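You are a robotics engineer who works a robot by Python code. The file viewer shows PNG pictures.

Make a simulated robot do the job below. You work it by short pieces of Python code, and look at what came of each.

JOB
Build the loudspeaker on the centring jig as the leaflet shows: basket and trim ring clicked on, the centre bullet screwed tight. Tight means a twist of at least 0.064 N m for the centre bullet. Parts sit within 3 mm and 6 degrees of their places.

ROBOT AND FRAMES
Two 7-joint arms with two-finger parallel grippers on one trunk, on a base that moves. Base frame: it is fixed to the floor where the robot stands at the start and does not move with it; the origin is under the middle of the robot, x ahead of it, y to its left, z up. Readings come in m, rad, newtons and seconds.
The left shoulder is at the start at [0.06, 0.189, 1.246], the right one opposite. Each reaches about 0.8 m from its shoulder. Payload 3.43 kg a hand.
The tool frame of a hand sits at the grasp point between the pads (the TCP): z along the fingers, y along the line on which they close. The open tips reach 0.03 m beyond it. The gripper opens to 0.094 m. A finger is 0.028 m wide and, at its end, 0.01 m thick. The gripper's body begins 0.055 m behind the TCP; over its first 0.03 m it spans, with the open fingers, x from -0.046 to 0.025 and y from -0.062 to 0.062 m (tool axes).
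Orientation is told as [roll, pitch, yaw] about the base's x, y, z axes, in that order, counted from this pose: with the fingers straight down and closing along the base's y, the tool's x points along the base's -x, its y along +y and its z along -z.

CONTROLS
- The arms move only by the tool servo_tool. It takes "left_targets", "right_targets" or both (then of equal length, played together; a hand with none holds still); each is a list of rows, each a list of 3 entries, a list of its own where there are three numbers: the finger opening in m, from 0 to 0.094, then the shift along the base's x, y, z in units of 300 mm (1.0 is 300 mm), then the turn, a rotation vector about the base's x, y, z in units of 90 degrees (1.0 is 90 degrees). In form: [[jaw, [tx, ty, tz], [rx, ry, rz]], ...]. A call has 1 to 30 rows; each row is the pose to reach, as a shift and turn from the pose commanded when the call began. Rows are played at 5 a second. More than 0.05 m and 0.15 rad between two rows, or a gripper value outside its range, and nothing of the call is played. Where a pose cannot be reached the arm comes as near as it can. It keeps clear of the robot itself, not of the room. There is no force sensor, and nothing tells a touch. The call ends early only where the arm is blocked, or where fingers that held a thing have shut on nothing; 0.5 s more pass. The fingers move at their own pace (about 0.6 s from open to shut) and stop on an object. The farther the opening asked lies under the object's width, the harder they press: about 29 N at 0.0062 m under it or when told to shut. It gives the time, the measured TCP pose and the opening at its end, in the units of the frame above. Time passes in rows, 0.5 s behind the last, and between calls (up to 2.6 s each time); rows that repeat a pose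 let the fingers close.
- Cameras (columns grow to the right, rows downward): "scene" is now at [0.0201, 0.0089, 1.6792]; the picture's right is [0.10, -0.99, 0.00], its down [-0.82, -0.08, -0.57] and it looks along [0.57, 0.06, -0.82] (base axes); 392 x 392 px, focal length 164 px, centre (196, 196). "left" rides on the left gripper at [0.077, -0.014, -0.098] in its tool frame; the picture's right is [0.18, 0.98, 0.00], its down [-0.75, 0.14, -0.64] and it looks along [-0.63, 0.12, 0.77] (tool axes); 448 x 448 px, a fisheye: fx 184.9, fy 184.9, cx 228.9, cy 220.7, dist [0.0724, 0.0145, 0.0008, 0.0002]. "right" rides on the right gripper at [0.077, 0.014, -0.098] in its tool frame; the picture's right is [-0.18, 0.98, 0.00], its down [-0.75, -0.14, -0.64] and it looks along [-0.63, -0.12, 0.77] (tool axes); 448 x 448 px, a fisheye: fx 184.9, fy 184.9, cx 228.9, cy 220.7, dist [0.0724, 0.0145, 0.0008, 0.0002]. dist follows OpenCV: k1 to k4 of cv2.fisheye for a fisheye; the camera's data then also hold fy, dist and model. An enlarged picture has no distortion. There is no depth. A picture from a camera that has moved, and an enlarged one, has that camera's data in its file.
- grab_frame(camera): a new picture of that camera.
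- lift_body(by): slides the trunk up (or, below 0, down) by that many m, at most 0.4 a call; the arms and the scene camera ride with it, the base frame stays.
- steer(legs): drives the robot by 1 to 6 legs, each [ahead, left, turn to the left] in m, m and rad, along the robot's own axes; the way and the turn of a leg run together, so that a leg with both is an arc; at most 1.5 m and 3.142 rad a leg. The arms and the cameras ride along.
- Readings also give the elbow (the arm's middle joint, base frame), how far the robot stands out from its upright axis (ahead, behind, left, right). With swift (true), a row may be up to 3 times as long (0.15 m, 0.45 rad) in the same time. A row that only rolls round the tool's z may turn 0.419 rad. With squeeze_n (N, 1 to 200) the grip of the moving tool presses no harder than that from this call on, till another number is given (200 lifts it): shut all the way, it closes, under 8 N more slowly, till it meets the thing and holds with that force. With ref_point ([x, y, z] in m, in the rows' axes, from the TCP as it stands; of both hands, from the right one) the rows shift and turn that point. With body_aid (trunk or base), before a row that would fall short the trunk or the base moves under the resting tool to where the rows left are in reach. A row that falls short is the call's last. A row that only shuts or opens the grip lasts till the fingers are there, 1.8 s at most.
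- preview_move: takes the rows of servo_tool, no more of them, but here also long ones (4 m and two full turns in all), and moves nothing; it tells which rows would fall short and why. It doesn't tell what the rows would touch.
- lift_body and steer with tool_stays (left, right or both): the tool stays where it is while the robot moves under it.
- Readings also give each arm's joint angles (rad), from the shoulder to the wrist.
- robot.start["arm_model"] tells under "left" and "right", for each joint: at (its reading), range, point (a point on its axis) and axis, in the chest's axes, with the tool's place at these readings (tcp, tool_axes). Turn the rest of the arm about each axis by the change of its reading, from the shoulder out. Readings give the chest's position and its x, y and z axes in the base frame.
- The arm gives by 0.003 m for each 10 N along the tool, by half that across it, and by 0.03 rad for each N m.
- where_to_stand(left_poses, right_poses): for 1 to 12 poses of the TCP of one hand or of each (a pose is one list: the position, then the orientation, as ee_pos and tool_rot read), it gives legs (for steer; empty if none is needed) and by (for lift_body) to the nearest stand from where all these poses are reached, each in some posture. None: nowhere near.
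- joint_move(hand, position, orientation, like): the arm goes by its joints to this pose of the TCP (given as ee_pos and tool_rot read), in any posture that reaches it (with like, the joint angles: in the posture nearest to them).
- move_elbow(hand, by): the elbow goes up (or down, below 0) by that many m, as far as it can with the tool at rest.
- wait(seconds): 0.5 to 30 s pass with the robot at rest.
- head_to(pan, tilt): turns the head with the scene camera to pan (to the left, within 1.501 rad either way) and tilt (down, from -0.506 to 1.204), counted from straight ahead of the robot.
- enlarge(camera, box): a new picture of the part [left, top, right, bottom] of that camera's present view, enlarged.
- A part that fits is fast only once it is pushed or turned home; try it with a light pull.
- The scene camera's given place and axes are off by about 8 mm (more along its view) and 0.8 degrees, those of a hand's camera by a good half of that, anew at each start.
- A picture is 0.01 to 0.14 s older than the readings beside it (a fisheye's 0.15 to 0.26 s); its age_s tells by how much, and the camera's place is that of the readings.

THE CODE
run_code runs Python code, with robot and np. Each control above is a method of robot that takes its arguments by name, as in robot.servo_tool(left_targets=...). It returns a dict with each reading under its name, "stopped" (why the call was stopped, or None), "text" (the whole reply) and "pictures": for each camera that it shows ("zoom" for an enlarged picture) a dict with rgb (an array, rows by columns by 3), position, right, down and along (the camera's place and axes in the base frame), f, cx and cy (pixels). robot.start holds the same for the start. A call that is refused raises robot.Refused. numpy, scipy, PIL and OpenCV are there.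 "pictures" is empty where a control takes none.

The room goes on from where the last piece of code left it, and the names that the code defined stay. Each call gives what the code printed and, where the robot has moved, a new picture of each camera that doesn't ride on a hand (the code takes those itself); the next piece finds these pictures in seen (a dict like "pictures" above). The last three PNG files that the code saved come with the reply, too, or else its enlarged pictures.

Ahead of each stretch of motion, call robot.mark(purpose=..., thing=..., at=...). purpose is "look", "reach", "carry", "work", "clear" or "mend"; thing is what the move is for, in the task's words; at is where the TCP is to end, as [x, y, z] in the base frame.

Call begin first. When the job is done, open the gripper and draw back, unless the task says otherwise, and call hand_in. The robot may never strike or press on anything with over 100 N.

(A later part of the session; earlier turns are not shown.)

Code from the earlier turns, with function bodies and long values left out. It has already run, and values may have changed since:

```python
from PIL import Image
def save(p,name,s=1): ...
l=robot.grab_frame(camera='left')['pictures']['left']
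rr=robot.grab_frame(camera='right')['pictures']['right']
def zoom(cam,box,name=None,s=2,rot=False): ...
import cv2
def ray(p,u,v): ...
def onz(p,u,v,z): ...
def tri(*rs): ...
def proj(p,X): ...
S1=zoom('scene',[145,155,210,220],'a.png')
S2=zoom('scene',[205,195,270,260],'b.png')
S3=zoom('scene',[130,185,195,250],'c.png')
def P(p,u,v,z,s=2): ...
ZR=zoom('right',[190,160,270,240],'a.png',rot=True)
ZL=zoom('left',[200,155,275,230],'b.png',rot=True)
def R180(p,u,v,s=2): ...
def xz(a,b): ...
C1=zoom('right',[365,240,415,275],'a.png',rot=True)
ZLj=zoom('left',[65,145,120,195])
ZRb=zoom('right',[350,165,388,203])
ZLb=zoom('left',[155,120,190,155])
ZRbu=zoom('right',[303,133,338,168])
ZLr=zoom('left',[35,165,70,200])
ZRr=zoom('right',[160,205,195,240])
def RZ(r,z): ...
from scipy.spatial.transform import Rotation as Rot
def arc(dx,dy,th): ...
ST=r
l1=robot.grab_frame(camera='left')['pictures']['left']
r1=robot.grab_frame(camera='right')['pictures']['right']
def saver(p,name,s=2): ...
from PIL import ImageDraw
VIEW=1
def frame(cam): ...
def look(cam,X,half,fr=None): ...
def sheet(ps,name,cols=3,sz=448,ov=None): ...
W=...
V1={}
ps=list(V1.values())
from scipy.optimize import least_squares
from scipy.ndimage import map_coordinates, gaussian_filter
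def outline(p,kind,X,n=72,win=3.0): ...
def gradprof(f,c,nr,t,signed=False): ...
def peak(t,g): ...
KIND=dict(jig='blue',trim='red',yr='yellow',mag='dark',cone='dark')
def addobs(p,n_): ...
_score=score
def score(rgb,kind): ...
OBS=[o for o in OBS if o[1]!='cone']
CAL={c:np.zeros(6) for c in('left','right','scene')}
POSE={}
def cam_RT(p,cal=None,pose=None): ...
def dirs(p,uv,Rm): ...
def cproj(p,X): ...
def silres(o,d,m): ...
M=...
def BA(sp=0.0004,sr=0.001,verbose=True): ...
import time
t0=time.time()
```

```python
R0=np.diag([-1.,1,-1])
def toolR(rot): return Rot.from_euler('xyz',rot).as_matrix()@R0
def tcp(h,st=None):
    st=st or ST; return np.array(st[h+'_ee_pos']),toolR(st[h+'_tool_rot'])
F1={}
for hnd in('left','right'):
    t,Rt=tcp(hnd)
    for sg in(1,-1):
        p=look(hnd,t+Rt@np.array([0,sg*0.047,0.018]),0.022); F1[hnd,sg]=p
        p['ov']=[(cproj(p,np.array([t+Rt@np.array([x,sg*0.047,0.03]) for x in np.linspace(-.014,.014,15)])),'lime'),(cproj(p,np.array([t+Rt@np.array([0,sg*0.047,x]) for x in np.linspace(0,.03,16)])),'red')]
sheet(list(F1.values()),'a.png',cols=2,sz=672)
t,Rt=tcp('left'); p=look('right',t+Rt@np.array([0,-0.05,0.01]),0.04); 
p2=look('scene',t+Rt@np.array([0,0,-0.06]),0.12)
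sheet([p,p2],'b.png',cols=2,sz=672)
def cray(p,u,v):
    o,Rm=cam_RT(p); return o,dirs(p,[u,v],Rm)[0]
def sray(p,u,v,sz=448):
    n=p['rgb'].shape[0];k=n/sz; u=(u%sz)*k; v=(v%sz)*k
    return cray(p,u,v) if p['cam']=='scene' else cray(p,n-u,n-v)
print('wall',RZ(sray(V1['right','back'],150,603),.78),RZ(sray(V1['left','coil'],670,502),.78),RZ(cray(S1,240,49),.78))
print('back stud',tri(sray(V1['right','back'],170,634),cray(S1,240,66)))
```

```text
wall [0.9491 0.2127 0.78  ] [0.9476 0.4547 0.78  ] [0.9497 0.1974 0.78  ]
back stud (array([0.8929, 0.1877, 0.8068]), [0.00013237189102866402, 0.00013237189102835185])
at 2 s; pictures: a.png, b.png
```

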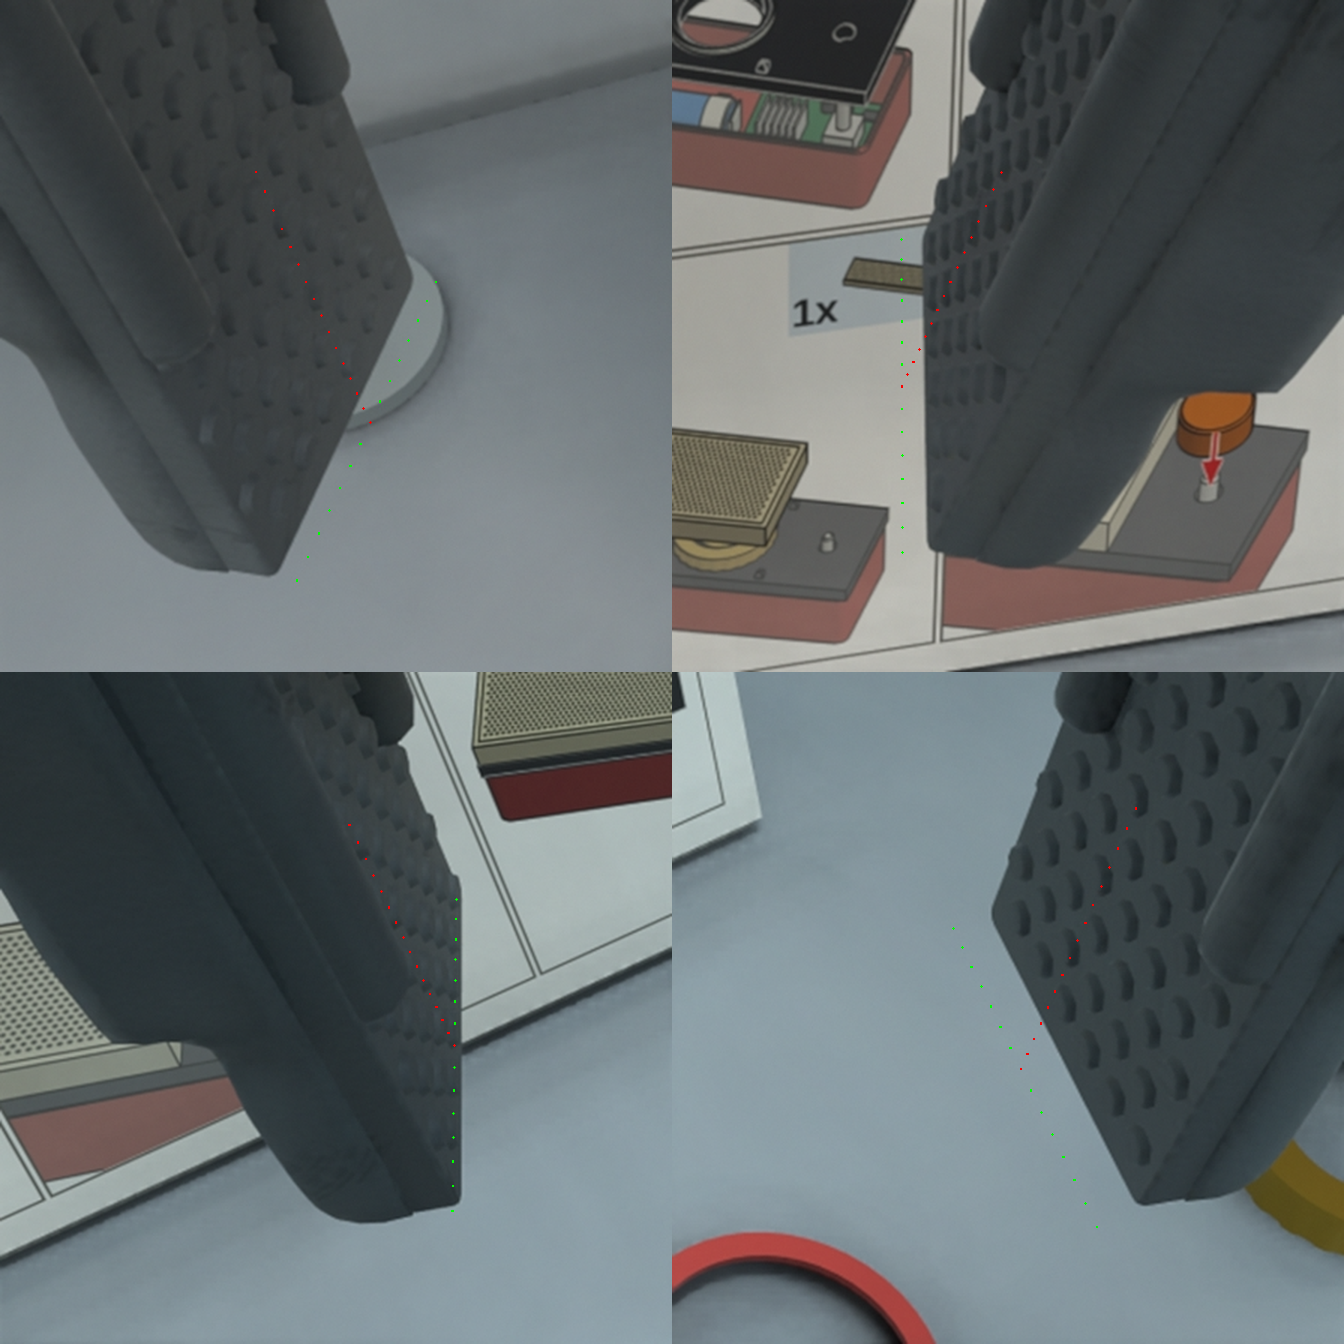

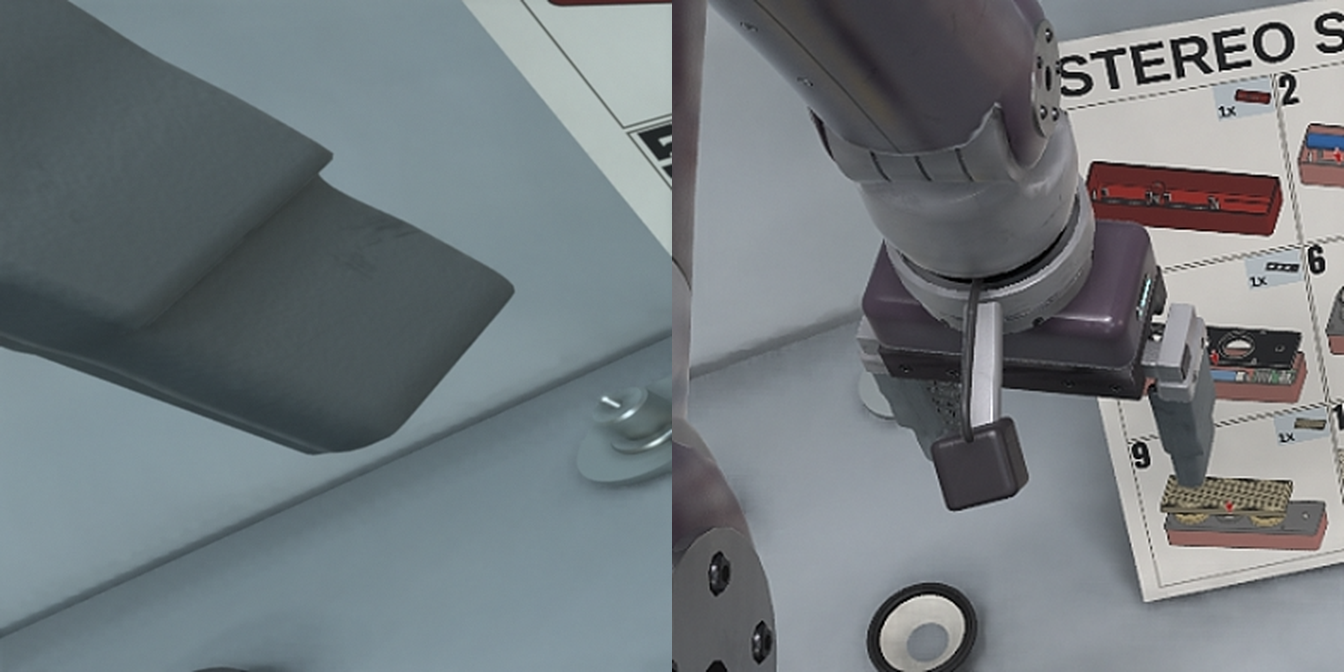

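```python
def nomRT(p):
    Rm=np.stack([p['right'],p['down'],p['along']],1); U,_,Vt=np.linalg.svd(Rm); return np.array(p['position']),U@Vt
MOUNT={}
for hnd,prs in (('left',[(l,robot.start),(l1,ST)]),('right',[(rr,robot.start),(r1,ST)])):
    os_,Rs=[],[]
    for p,st in prs:
        t,Rt=tcp(hnd,st); o,Rm=nomRT(p); os_.append(Rt.T@(o-t)); Rs.append(Rt.T@Rm)
    MOUNT[hnd]=(np.mean(os_,0),Rot.from_matrix(Rs).mean().as_matrix()); print(os_,MOUNT[hnd][1].T)
def ptool(p):
    o,Rm=nomRT(p); mo,mR=MOUNT[p['cam']]; Rt=Rm@mR.T; return o-Rt@mo,Rt
FC=[]
for (hnd,sg),pts in {('left',1):[(413,279),(276,576)],('left',-1):[(251,232),(257,551)],('right',1):[(461,213),(461,532)],('right',-1):[(319,243),(468,534)]}.items():
    p=F1[hnd,sg]
    for sx,(u,v) in zip((-1,1),pts):
        u=448-u/1.5;v=448-v/1.5; FC.append((hnd,sx,sg,(u-p['cx'])/p['f'],(v-p['cy'])/p['f'],0.004 if (sx<0 and (hnd,sg) in(('left',-1),('right',1))) else 0.0012))
FP=np.array([0.0135,0.0485,0.030])
def BA(sp=0.0004,sr=0.001,verbose=True):
    global FP
    names=sorted({o[1] for o in OBS}); views=sorted({(o[0]['cam'],o[0]['view']) for o in OBS}); cams=list(CAL)
    x0=np.concatenate([CAL[c] for c in cams]+[POSE.get(v,np.zeros(6)) for v in views]+[M[n] for n in names]+[FP])
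    def un(x):
        k=6*len(cams); k2=k+6*len(views)
        return {c:x[6*i:6*i+6] for i,c in enumerate(cams)},{v:x[k+6*i:k+6*i+6] for i,v in enumerate(views)},{n:x[k2+5*i:k2+5*i+5] for i,n in enumerate(names)}
    def f(x,sc):
        C,Pz,Mm=un(x); out=[]; fp=x[-3:]; cache={}
        for p,n,uv in OBS:
            key=(p['cam'],p['view'])
            if key not in cache: cache[key]=cam_RT(p,C[p['cam']],Pz[key])
            o,Rm=cache[key]; e=silres(o,dirs(p,uv,Rm),Mm[n])
            s=sc*(3 if p['cam']=='scene' else 1)
            out.append(np.sign(e)*np.sqrt(np.log1p((e/s)**2))*sc/0.0004)
        for hnd,sx,sg,a,b,s in FC:
            mo,mR=MOUNT[hnd]; c=C[hnd]; q=(np.array([sx*fp[0],sg*fp[1],fp[2]])-mo-mR@c[:3])@(mR@Rot.from_rotvec(c[3:]).as_matrix())
            out.append([(q[0]/q[2]-a)/s,(q[1]/q[2]-b)/s])
        out.append((fp-[0.014,0.048,0.030])/[0.001,0.001,0.0004])
        for c in cams: out.append(C[c]/(np.array([.004]*3+[.007]*3)*(2 if c=='scene' else 1)))
        for v in views: out.append(Pz[v]/np.array([sp]*3+[sr]*3))
        for n in names:
            if n in FLAT: out.append([Mm[n][4]/1e-4])
        return np.concatenate(out)
    for sc in (0.001,0.0002):
        s=least_squares(f,x0,args=(sc,),x_scale=0.001,max_nfev=10); x0=s.x
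    C,Pz,Mm=un(x0); CAL.update(C);POSE.update(Pz);M.update(Mm); FP=x0[-3:]
    sd=un(np.sqrt(np.diag(np.linalg.pinv(s.jac.T@s.jac))))
    if verbose:
        print('finger',FP)
        for c in cams: print(c,(C[c]*1000).round(1),'+-',(sd[0][c]*1000).round(1))
        for v in views: print(v,(Pz[v]*1000).round(2))
        for n in names: print(n,Mm[n],(sd[2][n]*1000).round(1))
FLAT={'cone'}
BA()
```

```text
[array([ 0.0763, -0.0152, -0.0977]), array([ 0.0764, -0.0148, -0.0983])] [[ 0.1847  0.9828  0.0029]
 [-0.752   0.1432 -0.6434]
 [-0.6328  0.1167  0.7655]]
[array([ 0.0775,  0.0143, -0.0984]), array([ 0.0757,  0.0144, -0.098 ])] [[-0.1837  0.983   0.    ]
 [-0.7524 -0.1406 -0.6435]
 [-0.6326 -0.1182  0.7654]]
finger [0.0135 0.0472 0.0299]
left [-2.9  0.6  3.3  3.9  2.   9.6] +- [0.3 0.4 1.3 1.7 1.7 1.2]
right [ 5.8 -2.3  5.9 -4.   6.7  3.1] +- [0.3 0.4 1.3 2.1 1.7 1.2]
scene [ -5.9 -10.    8.4  -3.4   1.7  -5.1] +- [3.2 2.8 1.7 2.8 3.3 1.9]
('left', 0) [-0.04  0.45 -0.12  0.6  -0.02 -0.34]
('left', 1) [ 0.14 -0.13  0.15 -0.16  0.08  0.62]
('right', 0) [ 0.56 -0.45 -0.17 -0.58 -0.77  0.17]
('right', 1) [-0.74  0.15  0.14  0.42  0.66 -0.34]
('scene', 0) [-0.01 -0.08  0.   -0.54  0.25 -0.16]
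('scene', 1) [ 0.09  0.06 -0.    0.33 -0.46  0.17]
cone [0.7433 0.2143 0.7861 0.021  0.    ] [1.  0.7 1.6 0.1 0.1]
jig [ 0.4941 -0.0624  0.7931  0.0341  0.0031] [0.7 0.5 1.5 0.1 0.2]
mag [0.8555 0.3103 0.7849 0.0251 0.0097] [1.6 1.1 2.1 0.2 0.4]
trim [ 0.5379 -0.2051  0.7853  0.0303  0.009 ] [0.7 0.7 1.6 0.1 0.2]
yr [ 0.5193  0.1242  0.7874  0.0261 -0.0107] [0.8 0.5 1.4 0.1 0.5]
at 2 s; pictures: none, as the robot has not moved
```

```python
for hnd,s in(('left',-1),('right',1)):
    a=np.radians(10.6)*s; Rz=Rot.from_euler('z',a).as_matrix(); t40=np.radians(40)
    MOUNT[hnd]=(Rz@np.array([0.0781,0,-0.0982]),Rz@np.array([[0,1,0],[-np.cos(t40),0,-np.sin(t40)],[-np.sin(t40),0,np.cos(t40)]]).T)
def eul(Rt): return Rot.from_matrix(Rt@R0.T).as_euler('xyz')
g=robot.grab_frame(camera='right'); print(g['text'],[k for k in g])
for p in (l,l1,frame('left'),rr,r1,g['pictures']['right']):
    p['cam']='left' if p['position'][1]>0.05 else 'right'; t,Rt=ptool(p); print(p['cam'],t,eul(Rt))
for st in(robot.start,ST): print([st[k] for k in('left_ee_pos','left_tool_rot','right_ee_pos','right_tool_rot')])
BA()
print(robot.preview_move(left_targets=[[0.05,[0.5,0.3,-0.3],[0,0,0.3]]]))
```

```text
taken ['stopped', 'text', 'taken', 'pictures']
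left [0.3862 0.2219 1.0213] [-0.0018  0.0015  0.0011]
left [0.6908 0.1133 1.0214] [-0.0026  0.0038 -0.5277]
left [0.6908 0.1133 1.0214] [-0.0026  0.0038 -0.5277]
right [ 0.3466 -0.0459  1.0246] [-0.0009  0.0019 -0.0014]
right [ 0.5228 -0.0999  1.0249] [-0.0015  0.0022 -0.528 ]
right [ 0.5228 -0.0999  1.0249] [-0.0015  0.0022 -0.528 ]
[[0.3855, 0.2229, 1.0216], [0.001, 0.004, 0.0], [0.3472, -0.0456, 1.0243], [0.0, 0.003, 0.0]]
[[0.6908, 0.1141, 1.0213], [0.0, 0.004, -0.528], [0.5217, -0.0995, 1.025], [-0.002, 0.003, -0.53]]
finger [0.0135 0.0471 0.0299]
left [-3.7  0.8  3.8  3.8  0.8  9.1] +- [0.3 0.4 1.3 1.7 1.7 1.2]
right [ 5.9 -2.2  6.2 -4.9  5.5  2.8] +- [0.3 0.4 1.3 2.1 1.7 1.2]
scene [ -6.5 -10.3  10.5  -3.6   3.   -5.5] +- [3.2 2.8 1.7 2.8 3.3 1.9]
('left', 0) [-0.04  0.44 -0.15  0.77  0.03 -0.39]
('left', 1) [ 0.09  0.07  0.14 -0.05  0.1   0.43]
('right', 0) [ 0.66 -0.59 -0.18 -0.68 -0.88 -0.04]
('right', 1) [-0.79  0.09  0.2   0.37  0.71 -0.32]
('scene', 0) [ 0.01 -0.09 -0.   -0.62  0.16 -0.17]
('scene', 1) [ 0.08  0.08 -0.01  0.44 -0.42  0.19]
cone [ 0.7431  0.2129  0.7863  0.021  -0.    ] [1.  0.7 1.6 0.1 0.1]
jig [ 0.4943 -0.0629  0.7939  0.034   0.0032] [0.7 0.5 1.5 0.1 0.2]
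mag [0.8551 0.3087 0.785  0.025  0.0096] [1.6 1.1 2.1 0.2 0.4]
trim [ 0.5379 -0.2053  0.7862  0.0302  0.0091] [0.7 0.7 1.6 0.1 0.2]
yr [ 0.5195  0.1232  0.7878  0.026  -0.0106] [0.8 0.5 1.4 0.1 0.5]
{'stopped': None, 'text': 'every row is in reach', 'every row is in reach': '', 'pictures': {}}
at 2 s; pictures: scene
```

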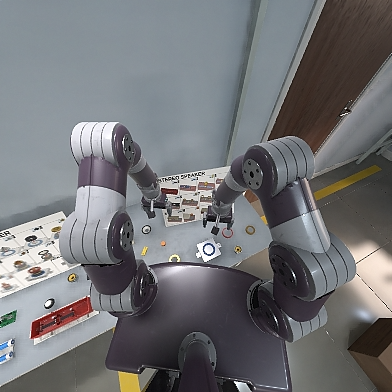

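```python
from scipy.spatial.transform import Slerp
from scipy.special import comb
def ori(yaw,tilt=0.): return Rot.from_euler('xyz',[0,-np.radians(tilt),np.radians(yaw)]).as_matrix()@R0
CMD={}; JAW=dict(left=0.094,right=0.094)
def resync(hs=('left','right')):
    for hnd in hs:
        p=frame(hnd);p['cam']=hnd; t1,Ra=ptool(p); t2,Rb=tcp(hnd)
        CMD[hnd]=((t1+t2)/2,Rot.from_matrix([Ra,Rb]).mean().as_matrix())
resync()
def bez(pts,n=300):
    pts=np.array(pts,float);k=len(pts)-1;t=np.linspace(0,1,n)[:,None]
    return sum(comb(k,i)*t**i*(1-t)**(k-i)*pts[i] for i in range(k+1))
def plan(hnd,pts,Rend=None,jaw=None,n=None,v=0.04,start=None,jw=(0,0.7),rw=(0,1)):
    t0,Ra=start or CMD[hnd]; Rend=Ra if Rend is None else Rend; j0=JAW[hnd]; jaw=j0 if jaw is None else jaw
    c=bez([t0]+list(pts)); s=np.r_[0,np.cumsum(np.linalg.norm(np.diff(c,axis=0),axis=1))]
    ang=Rot.from_matrix(Rend@Ra.T).magnitude()
    n=n or max(2,int(np.ceil(max(s[-1]/v,ang/0.135/(rw[1]-rw[0]))*1.3)))
    u=np.arange(1,n+1)/n; e=0.4*u+0.6*(3*u**2-2*u**3); sl=Slerp([0,1],Rot.from_matrix([Ra,Rend]))
    out=[]
    for x in e:
        pos=np.array([np.interp(x*s[-1],s,c[:,k]) for k in range(3)]) if s[-1]>1e-9 else c[-1]
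        out.append((jaw if x>=jw[0] else j0,pos,sl(np.clip((x-rw[0])/(rw[1]-rw[0]),0,1)).as_matrix()))
    return out
def rows(hnd,pl):
    t0,Ra=CMD[hnd]
    return [[float(j),[float(x) for x in (p-t0)/0.3],[float(x) for x in Rot.from_matrix(Rm@Ra.T).as_rotvec()/(np.pi/2)]] for j,p,Rm in pl]
def prev(**k): return robot.preview_move(**{h_+'_targets':rows(h_,pl) for h_,pl in k.items()})['text']
LOG=[]
def go(squeeze=None,**k):
    global ST,VIEW
    kw={h_+'_targets':rows(h_,pl) for h_,pl in k.items()}
    if squeeze: kw['squeeze_n']=squeeze
    r=robot.servo_tool(**kw); ST=r; VIEW+=1
    for h_,pl in k.items():
        CMD[h_]=(pl[-1][1],pl[-1][2]); JAW[h_]=pl[-1][0]
        t,Rt=tcp(h_); p=frame(h_);p['cam']=h_; t2,R2=ptool(p)
        print(h_,'cmd',CMD[h_][0],'err mm',((t-CMD[h_][0])*1000).round(1),((t2-CMD[h_][0])*1000).round(1),'mrad',(Rot.from_matrix(Rt@CMD[h_][1].T).as_rotvec()*1000).round(0),(Rot.from_matrix(R2@CMD[h_][1].T).as_rotvec()*1000).round(0),'gap',r[h_+'_finger_gap'])
        print('  q',r[h_+'_joint angles'])
    LOG.append((VIEW,{h_:CMD[h_] for h_ in CMD},{a:b for a,b in r.items() if a!='pictures'}))
    print('t',r['time'],'stopped',r['stopped'],'chest',r['chest position'])
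    if r['stopped']: print(r['text'])
    return r
pl=plan('left',[[0.74,0.215,1.02],[0.86,0.195,0.95],[0.886,0.186,0.872]],ori(0,5),jaw=0.045,n=18)
pr=plan('right',[[0.47,-0.22,1.0],[0.45,-0.23,0.868]],ori(75,30),n=18)
print(prev(left=pl,right=pr))
print(max(np.linalg.norm(np.diff([x[2] for x in rows('right',pr)],axis=0),axis=1))*np.pi/2)
```

```text
every row is in reach
0.13614463703054797
at 2 s; pictures: scene
```

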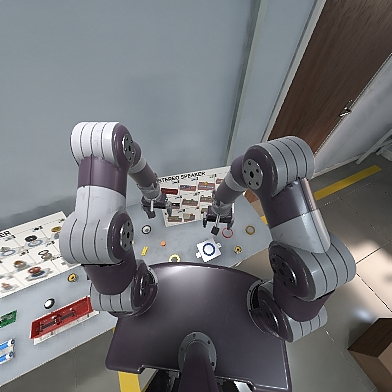

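```python
X,e=tri(sray(V1['left','jig'],397,206),cray(S2,429/2,423/2)); print(X,e)
assert X[2]<0.822
robot.mark(purpose='reach',thing='back plate',at=[0.886,0.186,0.872])
go(left=pl,right=pr)
fl=frame('left');fr=frame('right');fl['cam']='left';fr['cam']='right'
W['back']=[0.896,0.186,0.785]
for n_ in M: W[n_]=M[n_][:3]
V2={('left',n_):look('left',W[n_],0.036) for n_ in('back','mag')}
V2.update({('right',n_):look('right',W[n_],0.045) for n_ in('jig','yr')})
sheet([fl,fr],'a.png',cols=2,sz=672); sheet(list(V2.values()),'b.png',cols=2,sz=672)
```

```text
[ 0.427  -0.2003  0.808 ] [0.00019909386441354924, 0.00019909386441353458]
left cmd [0.886 0.186 0.872] err mm [-0.2  1.   2.6] [-1.   1.2  2.7] mrad [-1. -5. -0.] [-1. -2. -1.] gap 0.045
  q [0.401, 1.157, 0.304, 1.133, -0.023, 0.457, 0.145]
right cmd [ 0.45  -0.23   0.868] err mm [-1.9  1.  -0.9] [-2.1 -0.7 -0.7] mrad [8. 1. 5.] [5. 2. 2.] gap 0.0941
  q [0.325, 0.515, 1.464, 0.822, 0.646, 0.766, -2.731]
t 7.1 stopped None chest [0.2476, 0.1141, 1.2454]
at 7 s; pictures: scene, a.png, b.png
```

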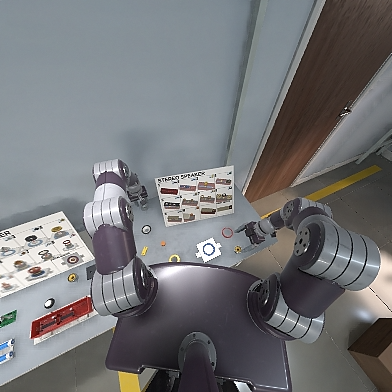

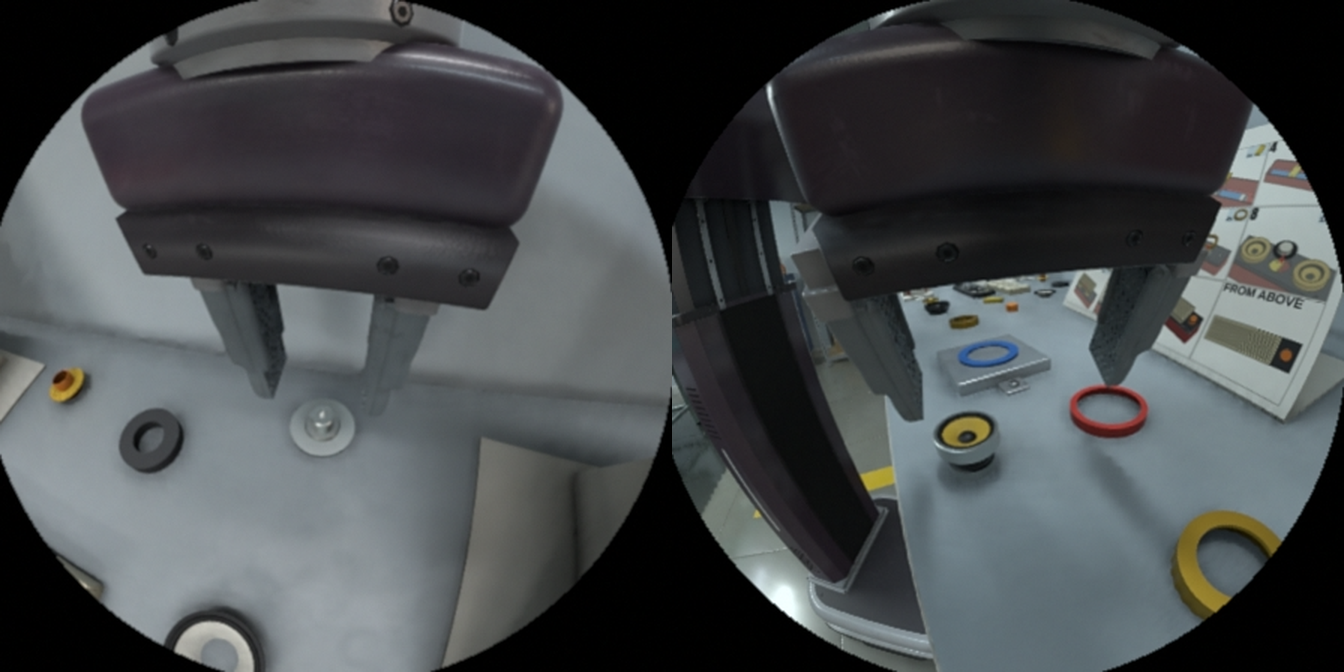

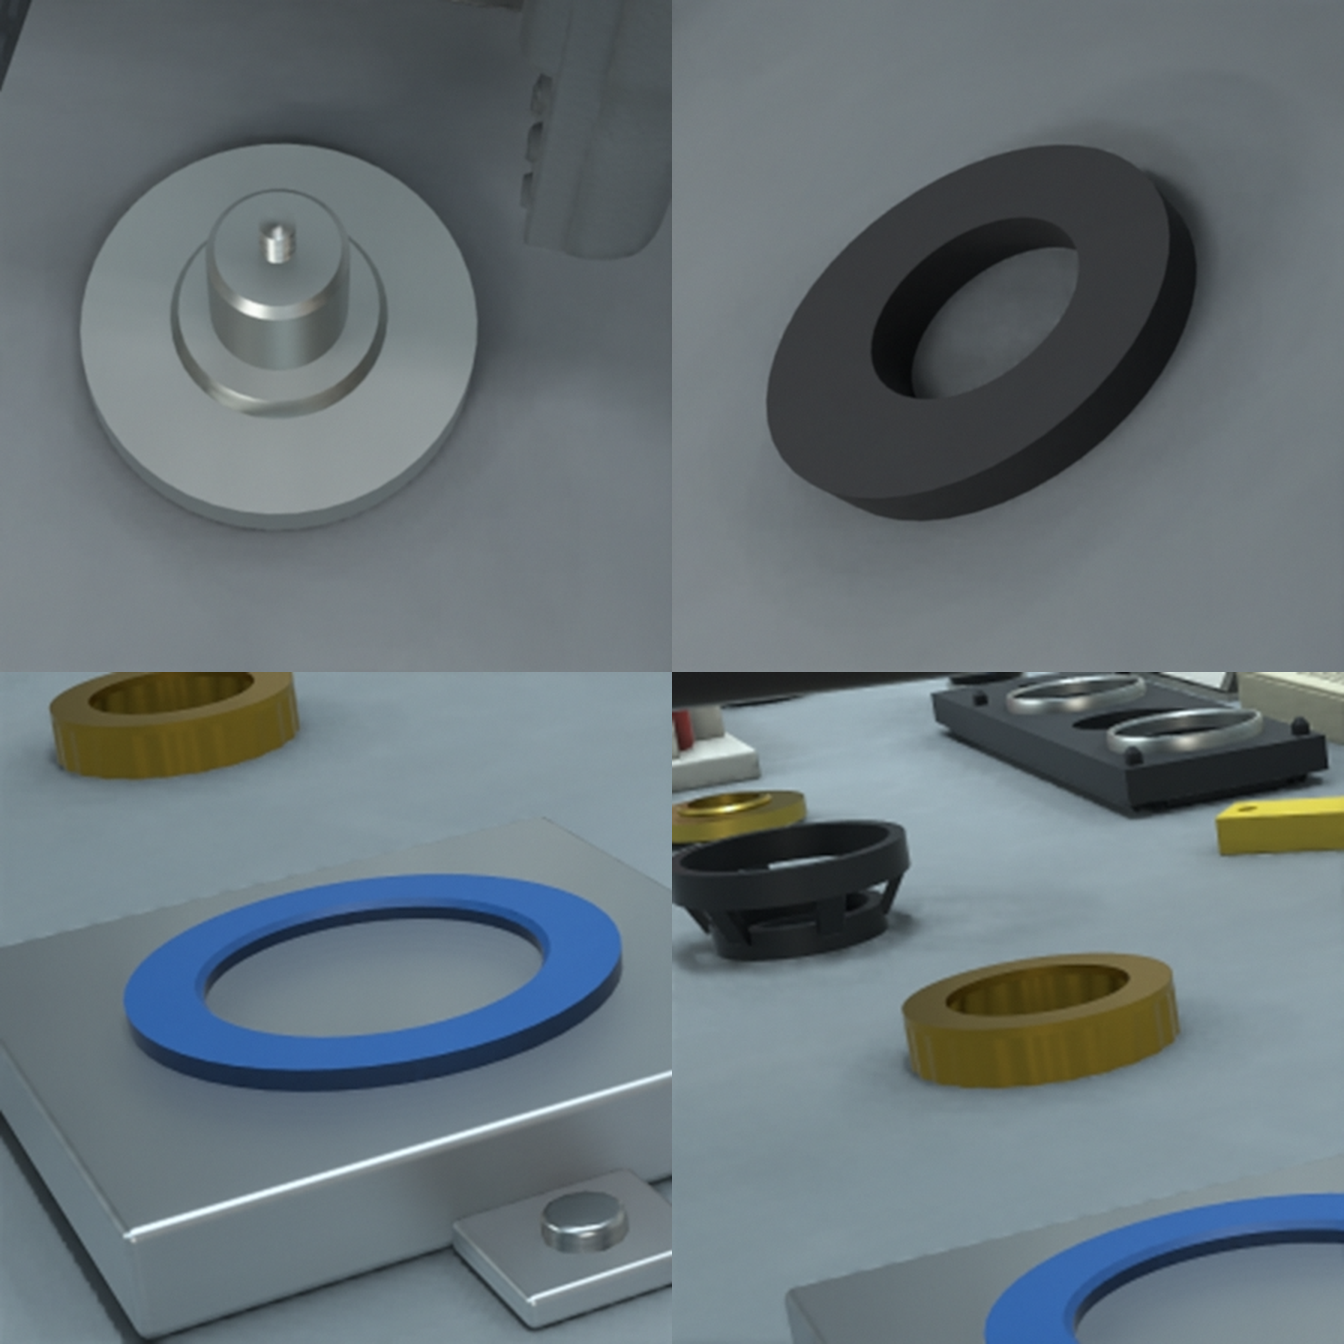

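```python
def circ(m,ang,z=None):
    return np.c_[m[0]+m[3]*np.cos(ang),m[1]+m[3]*np.sin(ang),np.full(len(ang),m[2]) if z is None else z]
def silpts(p,m,n=72,arcs=None):
    o,_=cam_RT(p); a0=np.arctan2(o[1]-m[1],o[0]-m[0]); D=np.hypot(o[0]-m[0],o[1]-m[1])
    rel=np.linspace(-180,180,n,endpoint=False)   # 0 = nearest to the camera, + = to the viewer's right
    if arcs: rel=np.array([a for a in rel if any(lo<=a<=hi for lo,hi in arcs)])
    ang=a0+np.radians(rel); z=np.where(D*np.cos(np.radians(rel))>m[3],m[2]-abs(m[4]),m[2])
    uv=cproj(p,circ(m,ang,z)); tg=cproj(p,circ(m,ang+.01,z))-uv; tg/=np.linalg.norm(tg,axis=1)[:,None]
    return uv,np.c_[tg[:,1],-tg[:,0]]
def snap(p,m,win=4,arcs=None,n=72,thr=1.5):
    uv,nr=silpts(p,m,n,arcs); f=p['rgb'].astype(float); t=np.arange(-win,win+.01,.1); out=[]; N=f.shape[0]
    for c,k in zip(uv,nr):
        if c.min()<3 or c.max()>N-3: continue
        g=gradprof(f,c-.5,k,t); i=np.argmax(g)
        if g[i]>thr and 2<i<len(t)-3: out.append(c+k*t[i])
    return np.array(out)
def tile(p,pts,sz=672):
    n=p['rgb'].shape[0]; q=(np.array(pts,float)%sz)*n/sz
    return q if p['cam']=='scene' else n-q
def fitm(obs,m,free,sc=0.0002):
    m=np.array(m,float); ds=[]
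    for p,uv in obs: o,Rm=cam_RT(p); ds.append((o,dirs(p,uv,Rm)))
    def f(x):
        mm=m.copy();mm[free]=x; return np.concatenate([silres(o,d,mm) for o,d in ds])
    s=least_squares(f,m[free],x_scale=.001); s=least_squares(f,s.x,x_scale=.001,loss='cauchy',f_scale=sc); m[free]=s.x
    return m,float(np.median(abs(s.fun)))
def track(p,m,free,wins=(8,4,2),arcs=None,col='lime',n=72):
    for w in wins:
        uv=snap(p,m,w,arcs,n); m,e=fitm([(p,uv)],m,free)
    p.setdefault('ov',[]).append((uv,col)); return m,uv,e
def seed(p,pts,m,free,sz=672): return fitm([(p,tile(p,pts,sz))],m,free)[0]
p=V2['left','back']
m=seed(p,[(81,330),(477,330),(280,143),(280,513),(140,196),(420,200)],[0.896,0.186,0.780,0.022,0],[0,1,3]); m,uv,e=track(p,m,[0,1,3],(3,2)); print(m,e)
M['back']=m; FLAT.add('back'); OBS.append((p,'back',uv))
q=V1['right','back']; m2=seed(q,[(139,702),(185,729),(260,703),(319,625),(290,601),(300,668)],m,[0,1,3],448); m2,uv,e=track(q,m2,[0,1,3],(3,2),arcs=[(-130,130)]); print(m2,e); OBS.append((q,'back',uv))
def addtrack(p,n_,wins=(14,6,2.5),arcs=None):
    m,uv,e=track(p,M[n_],[0,1,3],wins,arcs); print(n_,((m-M[n_])*1000).round(2),round(e*1000,3),len(uv)); OBS.append((p,n_,uv))
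V2['right','trim']=look('right',W['trim'],0.04)
for k in [('left','mag'),('right','jig'),('right','yr'),('right','trim')]: addtrack(V2[k],k[1])
sheet(list(V2.values())+[q],'a.png')
BA(0.0005,0.0015)
```

```text
[0.8972 0.1894 0.78   0.0236 0.    ] 1.8965098198171076e-05
[0.8979 0.1864 0.78   0.023  0.    ] 3.914601115186794e-05
mag [-1.04  5.6   0.    0.59  0.  ] 0.032 72
jig [-0.17  7.48  0.    0.4   0.  ] 0.086 72
yr [0.06 9.04 0.   1.52 0.  ] 0.363 70
trim [ 0.4   1.72  0.   -1.36  0.  ] 0.238 59
finger [0.0138 0.048  0.0301]
left [-4.2  1.4  1.3  6.2  3.3  9.1] +- [0.2 0.4 0.7 1.7 1.4 1.1]
right [ 5.3 -1.9  3.8 -4.3 10.   3.6] +- [0.2 0.3 0.7 1.2 1.3 1. ]
scene [-6.7 -7.6  7.1 -1.3  2.1 -6.1] +- [2.7 2.6 1.5 2.7 2.9 1.9]
('left', 0) [-0.03  0.55  0.12  1.69 -0.68 -0.7 ]
('left', 1) [-0.34  0.32  0.85  1.26  0.42  1.01]
('left', 2) [ 0.2  -0.63 -0.86 -2.12  0.41 -0.38]
('right', 0) [ 0.66 -0.54 -0.22 -0.99 -0.7  -1.01]
('right', 1) [-1.71  0.04  0.42 -0.32  1.56 -0.39]
('right', 2) [ 1.17  0.25 -0.3  -0.16 -0.52 -0.21]
('scene', 0) [ 0.01  0.01  0.02 -0.27  0.16 -0.03]
('scene', 1) [ 0.04  0.   -0.03  0.1  -0.23  0.07]
back [0.8936 0.1876 0.7849 0.023  0.    ] [0.7 0.5 0.9 0.1 0.1]
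cone [ 0.7405  0.2145  0.7899  0.021  -0.    ] [0.5 0.4 0.7 0.1 0.1]
jig [ 0.4924 -0.0616  0.7965  0.034   0.003 ] [0.4 0.3 0.6 0.1 0.1]
mag [0.8512 0.3097 0.7901 0.0249 0.0096] [0.7 0.6 0.9 0.1 0.3]
trim [ 0.5364 -0.2041  0.7878  0.0303  0.0087] [0.4 0.4 0.6 0.1 0.2]
yr [ 0.5172  0.1244  0.7907  0.026  -0.0113] [0.4 0.3 0.6 0.1 0.1]
at 7 s; pictures: a.png
```

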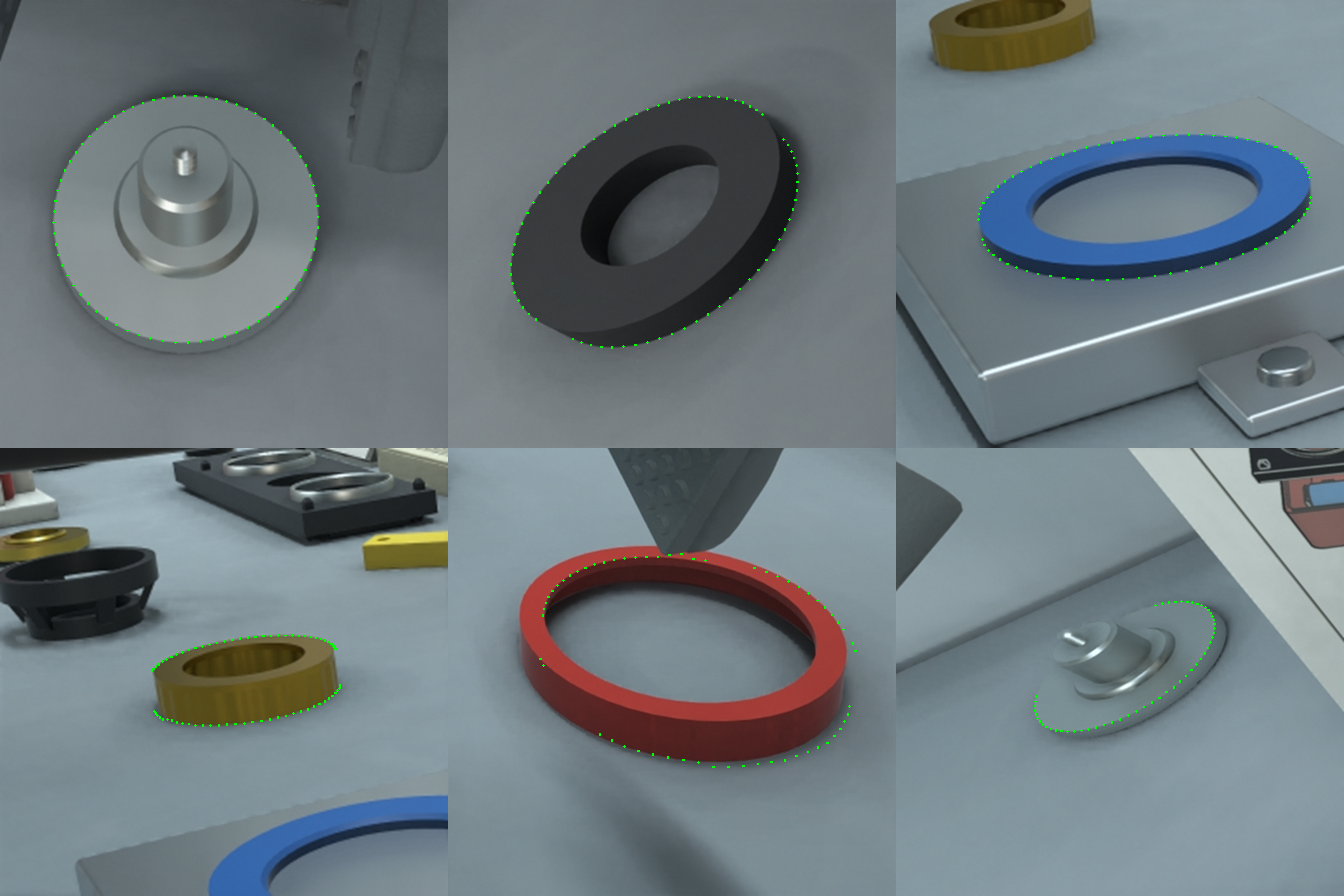

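```python
OBS.pop(); V2['right','trim']['ov']=[]; addobs(V2['right','trim'],'trim')
p=look('left',W['cone'],0.03); 
BA(0.0005,0.0015)
def rz(p,pts,axis,z0,r0,sz=672):
    m=np.array([axis[0],axis[1],z0,r0,0.]); m,e=fitm([(p,tile(p,pts,sz))],m,[2,3]); return m[2:4],round(e*1000,2)
def axz(p,pt,axis,sz=672):
    o,Rm=cam_RT(p); d=dirs(p,tile(p,[pt],sz),Rm)[0]; t=(np.array(axis[:2])-o[:2])@d[:2]/(d[:2]@d[:2]); X=o+t*d
    return X[2],np.cross(d[:2]/np.linalg.norm(d[:2]),X[:2]-axis[:2])
p=V2['left','back'];a=M['back']
print('pole base',rz(p,[(211,312),(280,367),(348,312),(240,357),(320,356)],a,0.787,0.008))
print('pole top',rz(p,[(207,255),(350,255),(280,320),(235,305),(325,304)],a,0.8,0.008))
print('shoulder base',rz(p,[(171,315),(387,315),(280,416),(205,388),(355,386)],a,0.785,0.012))
print('shoulder top',rz(p,[(179,305),(379,305),(280,397),(210,371),(350,370)],a,0.787,0.012))
print('plate bottom',rz(p,[(280,529),(200,512),(360,511)],a,0.78,0.023))
print('stud tip',axz(p,(278,230),a))
print('jig inner',rz(V2['right','jig'],[(205,1003),(300,1037),(450,1020),(545,965),(400,906),(270,935)],M['jig'],0.795,0.023))
print('mag inner',rz(V2['left','mag'],[(871,350),(925,398),(1030,217),(1079,265),(930,260),(1030,353)],M['mag'],0.79,0.013))
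```

```text
finger [0.0138 0.0481 0.0301]
left [-4.1  1.3  1.1  5.3  2.6  8.8] +- [0.2 0.4 0.7 1.7 1.3 1.1]
right [ 5.2 -1.8  3.5 -4.3 10.4  3.7] +- [0.2 0.3 0.7 1.1 1.3 1. ]
scene [-7.4 -7.3  8.3 -1.   2.8 -6. ] +- [2.7 2.6 1.5 2.7 2.9 1.9]
('left', 0) [-0.08  0.81  0.02  1.64 -0.62 -0.27]
('left', 1) [-0.41  0.36  0.77  1.54  0.41  0.7 ]
('left', 2) [ 0.16 -0.69 -0.8  -2.12  0.43 -0.35]
('right', 0) [ 0.72 -0.57 -0.28 -1.17 -1.07 -0.15]
('right', 1) [-1.55  0.01  0.25  0.08  1.63 -0.77]
('right', 2) [ 1.11  0.05  0.05  0.1  -0.48 -0.63]
('scene', 0) [ 0.04  0.02  0.01 -0.19 -0.06  0.  ]
('scene', 1) [ 0.01  0.01 -0.02  0.14 -0.01  0.03]
back [0.8933 0.1875 0.7856 0.023  0.    ] [0.7 0.4 0.9 0.1 0.1]
cone [0.7402 0.2143 0.7907 0.0209 0.    ] [0.5 0.4 0.7 0.1 0.1]
jig [ 0.4925 -0.0614  0.7969  0.034   0.0031] [0.4 0.3 0.6 0.1 0.1]
mag [0.851  0.3094 0.7905 0.0249 0.0096] [0.7 0.6 0.9 0.1 0.3]
trim [ 0.5362 -0.2035  0.7887  0.0302  0.0089] [0.4 0.4 0.6 0.1 0.1]
yr [ 0.5173  0.1245  0.7912  0.026  -0.0114] [0.4 0.3 0.6 0.1 0.1]
pole base (array([0.7883, 0.008 ]), 0.04)
pole top (array([0.7994, 0.0079]), 0.04)
shoulder base (array([0.7862, 0.0125]), 0.05)
shoulder top (array([0.7886, 0.0115]), 0.03)
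plate bottom (array([0.7779, 0.0217]), 0.05)
stud tip (np.float64(0.8043449844431068), array(0.0001))
jig inner (array([0.7961, 0.0232]), 0.24)
mag inner (array([0.7908, 0.0129]), 0.08)
at 7 s; pictures: 107_zoom.png
```

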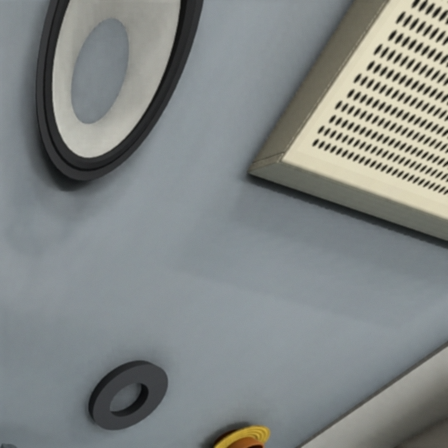

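```python
def truetool(p):
    t,Rt=ptool(p); e=POSE.get((p['cam'],p['view']))
    if e is not None:
        o,_=nomRT(p); E=Rot.from_rotvec(e[3:]).as_matrix(); t=o+e[:3]+E@(t-o); Rt=E@Rt
    return t,Rt
def tipof(t,Rt): return t+Rt[:,2]*0.03
t,Rt=truetool(V2['left','back']); cur=0.6*tipof(t,Rt)+0.4*tipof(*tcp('left')); print(cur)
d=np.array([0.8933,0.1875,0.7908])-cur; tg=CMD['left'][0]+d
pl=plan('left',[tg+[0,0,0.025],tg],n=5); print(prev(left=pl))
robot.mark(purpose='reach',thing='back plate',at=list(tg))
go(left=pl)
p=look('left',[0.8933,0.1875,0.79],0.036); G1=p
m,uv,e=track(p,M['back'],[0,1,2],(12,5,2),arcs=[(-65,65),(140,180),(-180,-140)]); print(m,e,tipof(*truetool(p)))
sheet([p],'a.png',cols=1,sz=896)
```

```text
[0.8881 0.1865 0.8443]
every row is in reach
left cmd [0.8912 0.187  0.8185] err mm [-2.1  0.7  1.5] [-1.   0.7  1.4] mrad [-0. -2. -2.] [-2. -0. -1.] gap 0.045
  q [0.403, 1.346, 0.271, 0.979, -0.023, 0.456, 0.143]
t 8.5 stopped None chest [0.2479, 0.1141, 1.2454]
[0.8939 0.1886 0.7817 0.023  0.    ] 2.0126812634916474e-05 [0.8928 0.1876 0.7901]
at 9 s; pictures: scene, a.png
```

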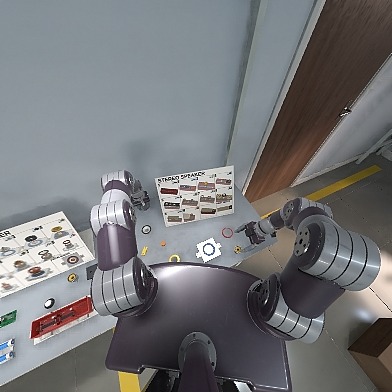

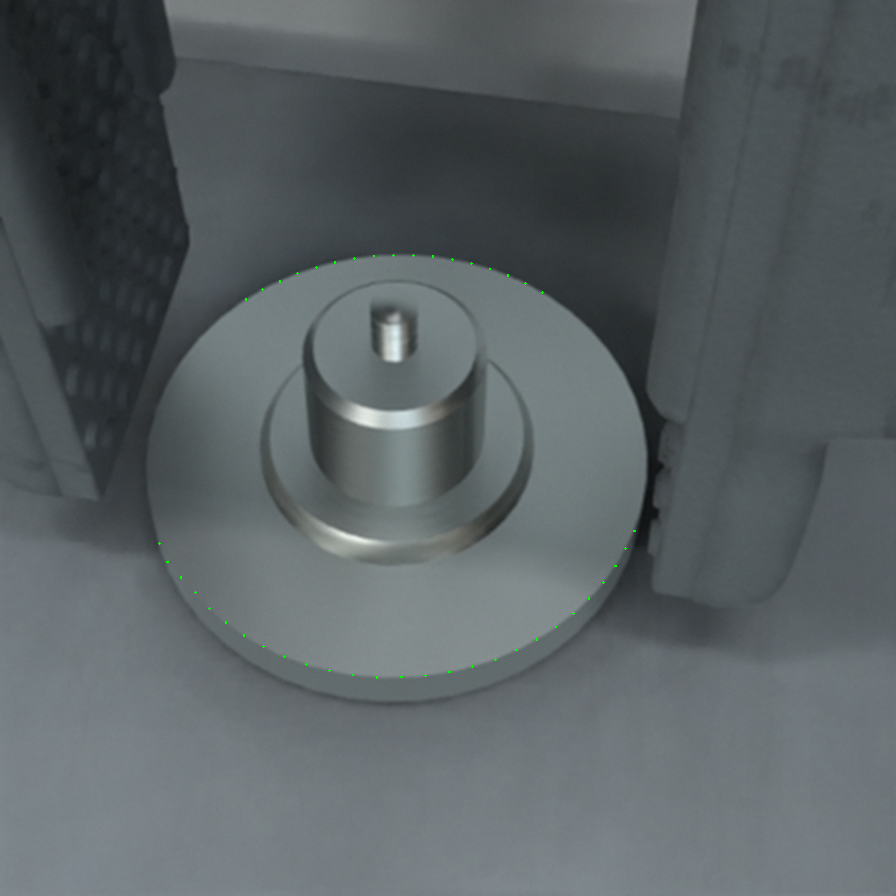

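```python
p=look('left',[0.8933,0.1875,0.79],0.036); G2=p
print(G1['position'],G2['position'],G1['f'],G2['f'],G1['cx'],G2['cx'],G1['age_s'],G2['age_s'])
m,uv,e=track(p,M['back'],[0,1,2],(12,5,2),arcs=[(-65,65),(140,180),(-180,-140)]); print(m,e,tipof(*truetool(p)))
m,uv,e=track(p,m,[0,1,2],(3,2)); print(m,e)
q=look('left',M['mag'][:3],0.04); m,uv,e=track(q,M['mag'],[0,1,2],(12,5,2)); print(m,e,M['mag'])
r_=look('right',M['jig'][:3],0.045); m,uv,e=track(r_,M['jig'],[0,1,2],(12,5,2)); print(m,e,M['jig'],r_['position'],V2['right','jig']['position'])
sheet([p,q,r_],'a.png')
```

```text
[0.8051 0.1735 0.9111] [0.8051 0.1735 0.9111] 835.7 835.7 225.9 225.9 0.218 0.218
[0.894  0.1885 0.7817 0.023  0.    ] 1.8949721908721046e-05 [0.8928 0.1876 0.7901]
[0.894  0.1885 0.7817 0.023  0.    ] 1.8316508391723677e-05
[0.8517 0.3103 0.7863 0.0249 0.0096] 1.9504850828796355e-05 [0.851  0.3094 0.7905 0.0249 0.0096]
[ 0.4913 -0.0616  0.7967  0.034   0.0031] 3.822849498241743e-05 [ 0.4925 -0.0614  0.7969  0.034   0.0031] [ 0.4045 -0.3387  0.914 ] [ 0.4044 -0.339   0.9135]
at 9 s; pictures: a.png
```

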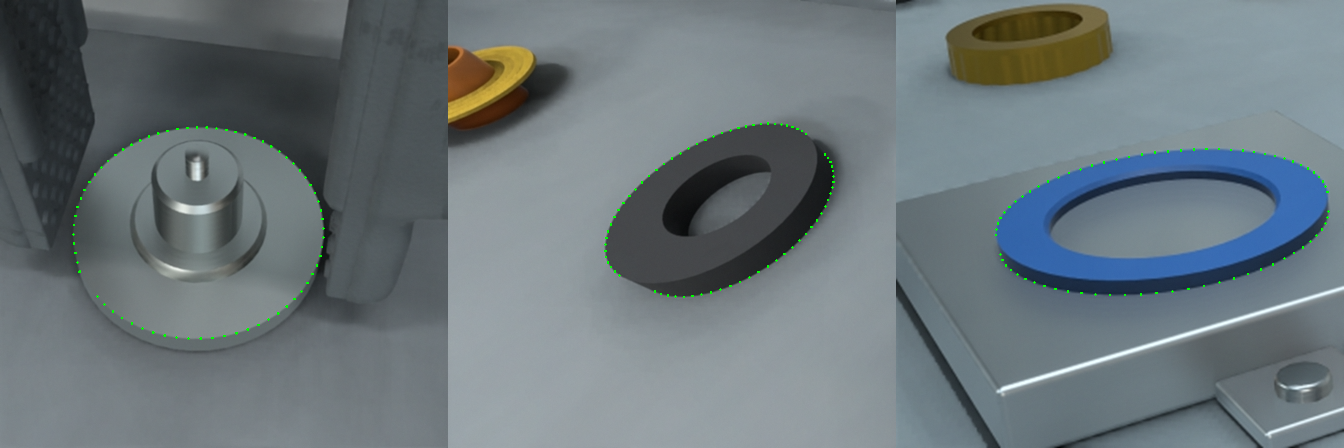

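```python
def settle(s=0.5):
    global ST,VIEW
    ST=robot.wait(seconds=s); VIEW+=1
    LOG.append((VIEW,{h_:CMD[h_] for h_ in CMD},{a:b for a,b in ST.items() if a!='pictures'}))
    for h_ in('left','right'):
        t,Rt=tcp(h_); print(h_,'err',((t-CMD[h_][0])*1000).round(1),(Rot.from_matrix(Rt@CMD[h_][1].T).as_rotvec()*1000).round(0),'gap',ST[h_+'_finger_gap'])
def incam(p,m): o,Rm=cam_RT(p); return (np.array(m[:3])-o)@Rm
for pp in (V2['right','jig'],r_):
    m,uv,e=track(pp,M['jig'],[0,1,2],(12,5,2)); print(incam(pp,m))
m,uv,e=track(G2,M['back'],[0,1,2],(12,5,2),arcs=[(-65,65),(140,180),(-180,-140)]); print(incam(G2,m))
settle()
p=look('left',[0.8933,0.1875,0.79],0.036); G3=p
m,uv,e=track(p,M['back'],[0,1,2],(12,5,2),arcs=[(-65,65),(140,180),(-180,-140)]); print(m,e,incam(p,m),p['position'],tipof(*truetool(p)))
sheet([G2,G3],'a.png',cols=2)
```

```text
[ 0.0141 -0.0119  0.3088]
[ 0.0138 -0.0126  0.3087]
[ 0.0043 -0.0281  0.1543]
left err [-2.2  0.7  1.8] [-0. -2. -2.] gap 0.045
right err [-1.8  1.3 -0.4] [8. 1. 5.] gap 0.0941
[0.8945 0.1885 0.785  0.023  0.    ] 1.792848367622099e-05 [ 0.0041 -0.0256  0.1526] [0.8049 0.1735 0.9113] [0.8927 0.1876 0.7904]
at 9 s; pictures: scene, a.png
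```

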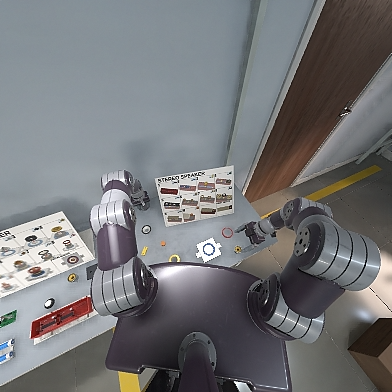

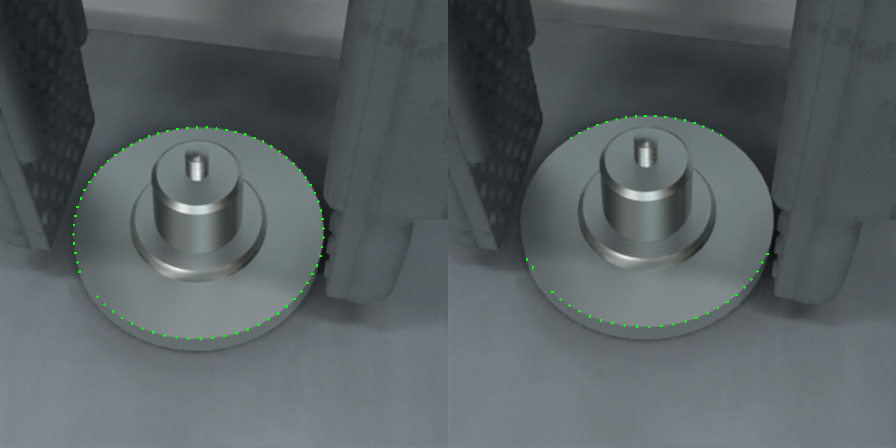

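```python
m,uv,e=track(G3,m,[0,1,2],(3,2),arcs=[(-180,70),(110,180)]); OBS.append((G3,'back',uv))
q=look('left',M['mag'][:3],0.04); addtrack(q,'mag')
OBS=[o for o in OBS if not(o[0]['cam']=='right' and o[0]['view']==2)]
for n_ in('jig','yr'): addtrack(look('right',M[n_][:3],0.045),n_,(8,4,2))
addobs(look('right',M['trim'][:3],0.04),'trim')
def grip(hnd,jaw,squeeze=None,n=1):
    return go(squeeze=squeeze,**{hnd:[(jaw,CMD[hnd][0],CMD[hnd][1])]*n})
robot.mark(purpose='reach',thing='back plate',at=list(CMD['left'][0]))
grip('left',0.0)
def intool(p,X): t,Rt=truetool(p); return Rt.T@(np.array(X[:3])-t)
p=look('left',[0.8933,0.1875,0.79],0.036)
m,uv,e=track(p,M['back'],[0,1,2],(8,4,2),arcs=[(-90,15),(160,180),(-180,-150)]); print(m,e,intool(p,m))
sheet([p],'a.png',cols=1,sz=896)
```

```text
mag [ 0.9  -0.02  0.   -0.17  0.  ] 0.003 72
jig [-1.22 -0.69  0.   -0.07  0.  ] 0.042 72
yr [-1.35 -1.    0.   -0.06  0.  ] 0.082 72
left cmd [0.8912 0.187  0.8185] err mm [-2.3  0.6  1.8] [-1.1  0.5  1.7] mrad [ 0.  0. -2.] [-1.  0. -1.] gap 0.0146
  q [0.403, 1.344, 0.271, 0.981, -0.024, 0.457, 0.145]
t 9.8 stopped None chest [0.2478, 0.1142, 1.2454]
[0.8896 0.1857 0.7908 0.023  0.    ] 0.00010436523257008681 [ 0.003  -0.0018  0.0293]
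at 10 s; pictures: scene, a.png
```

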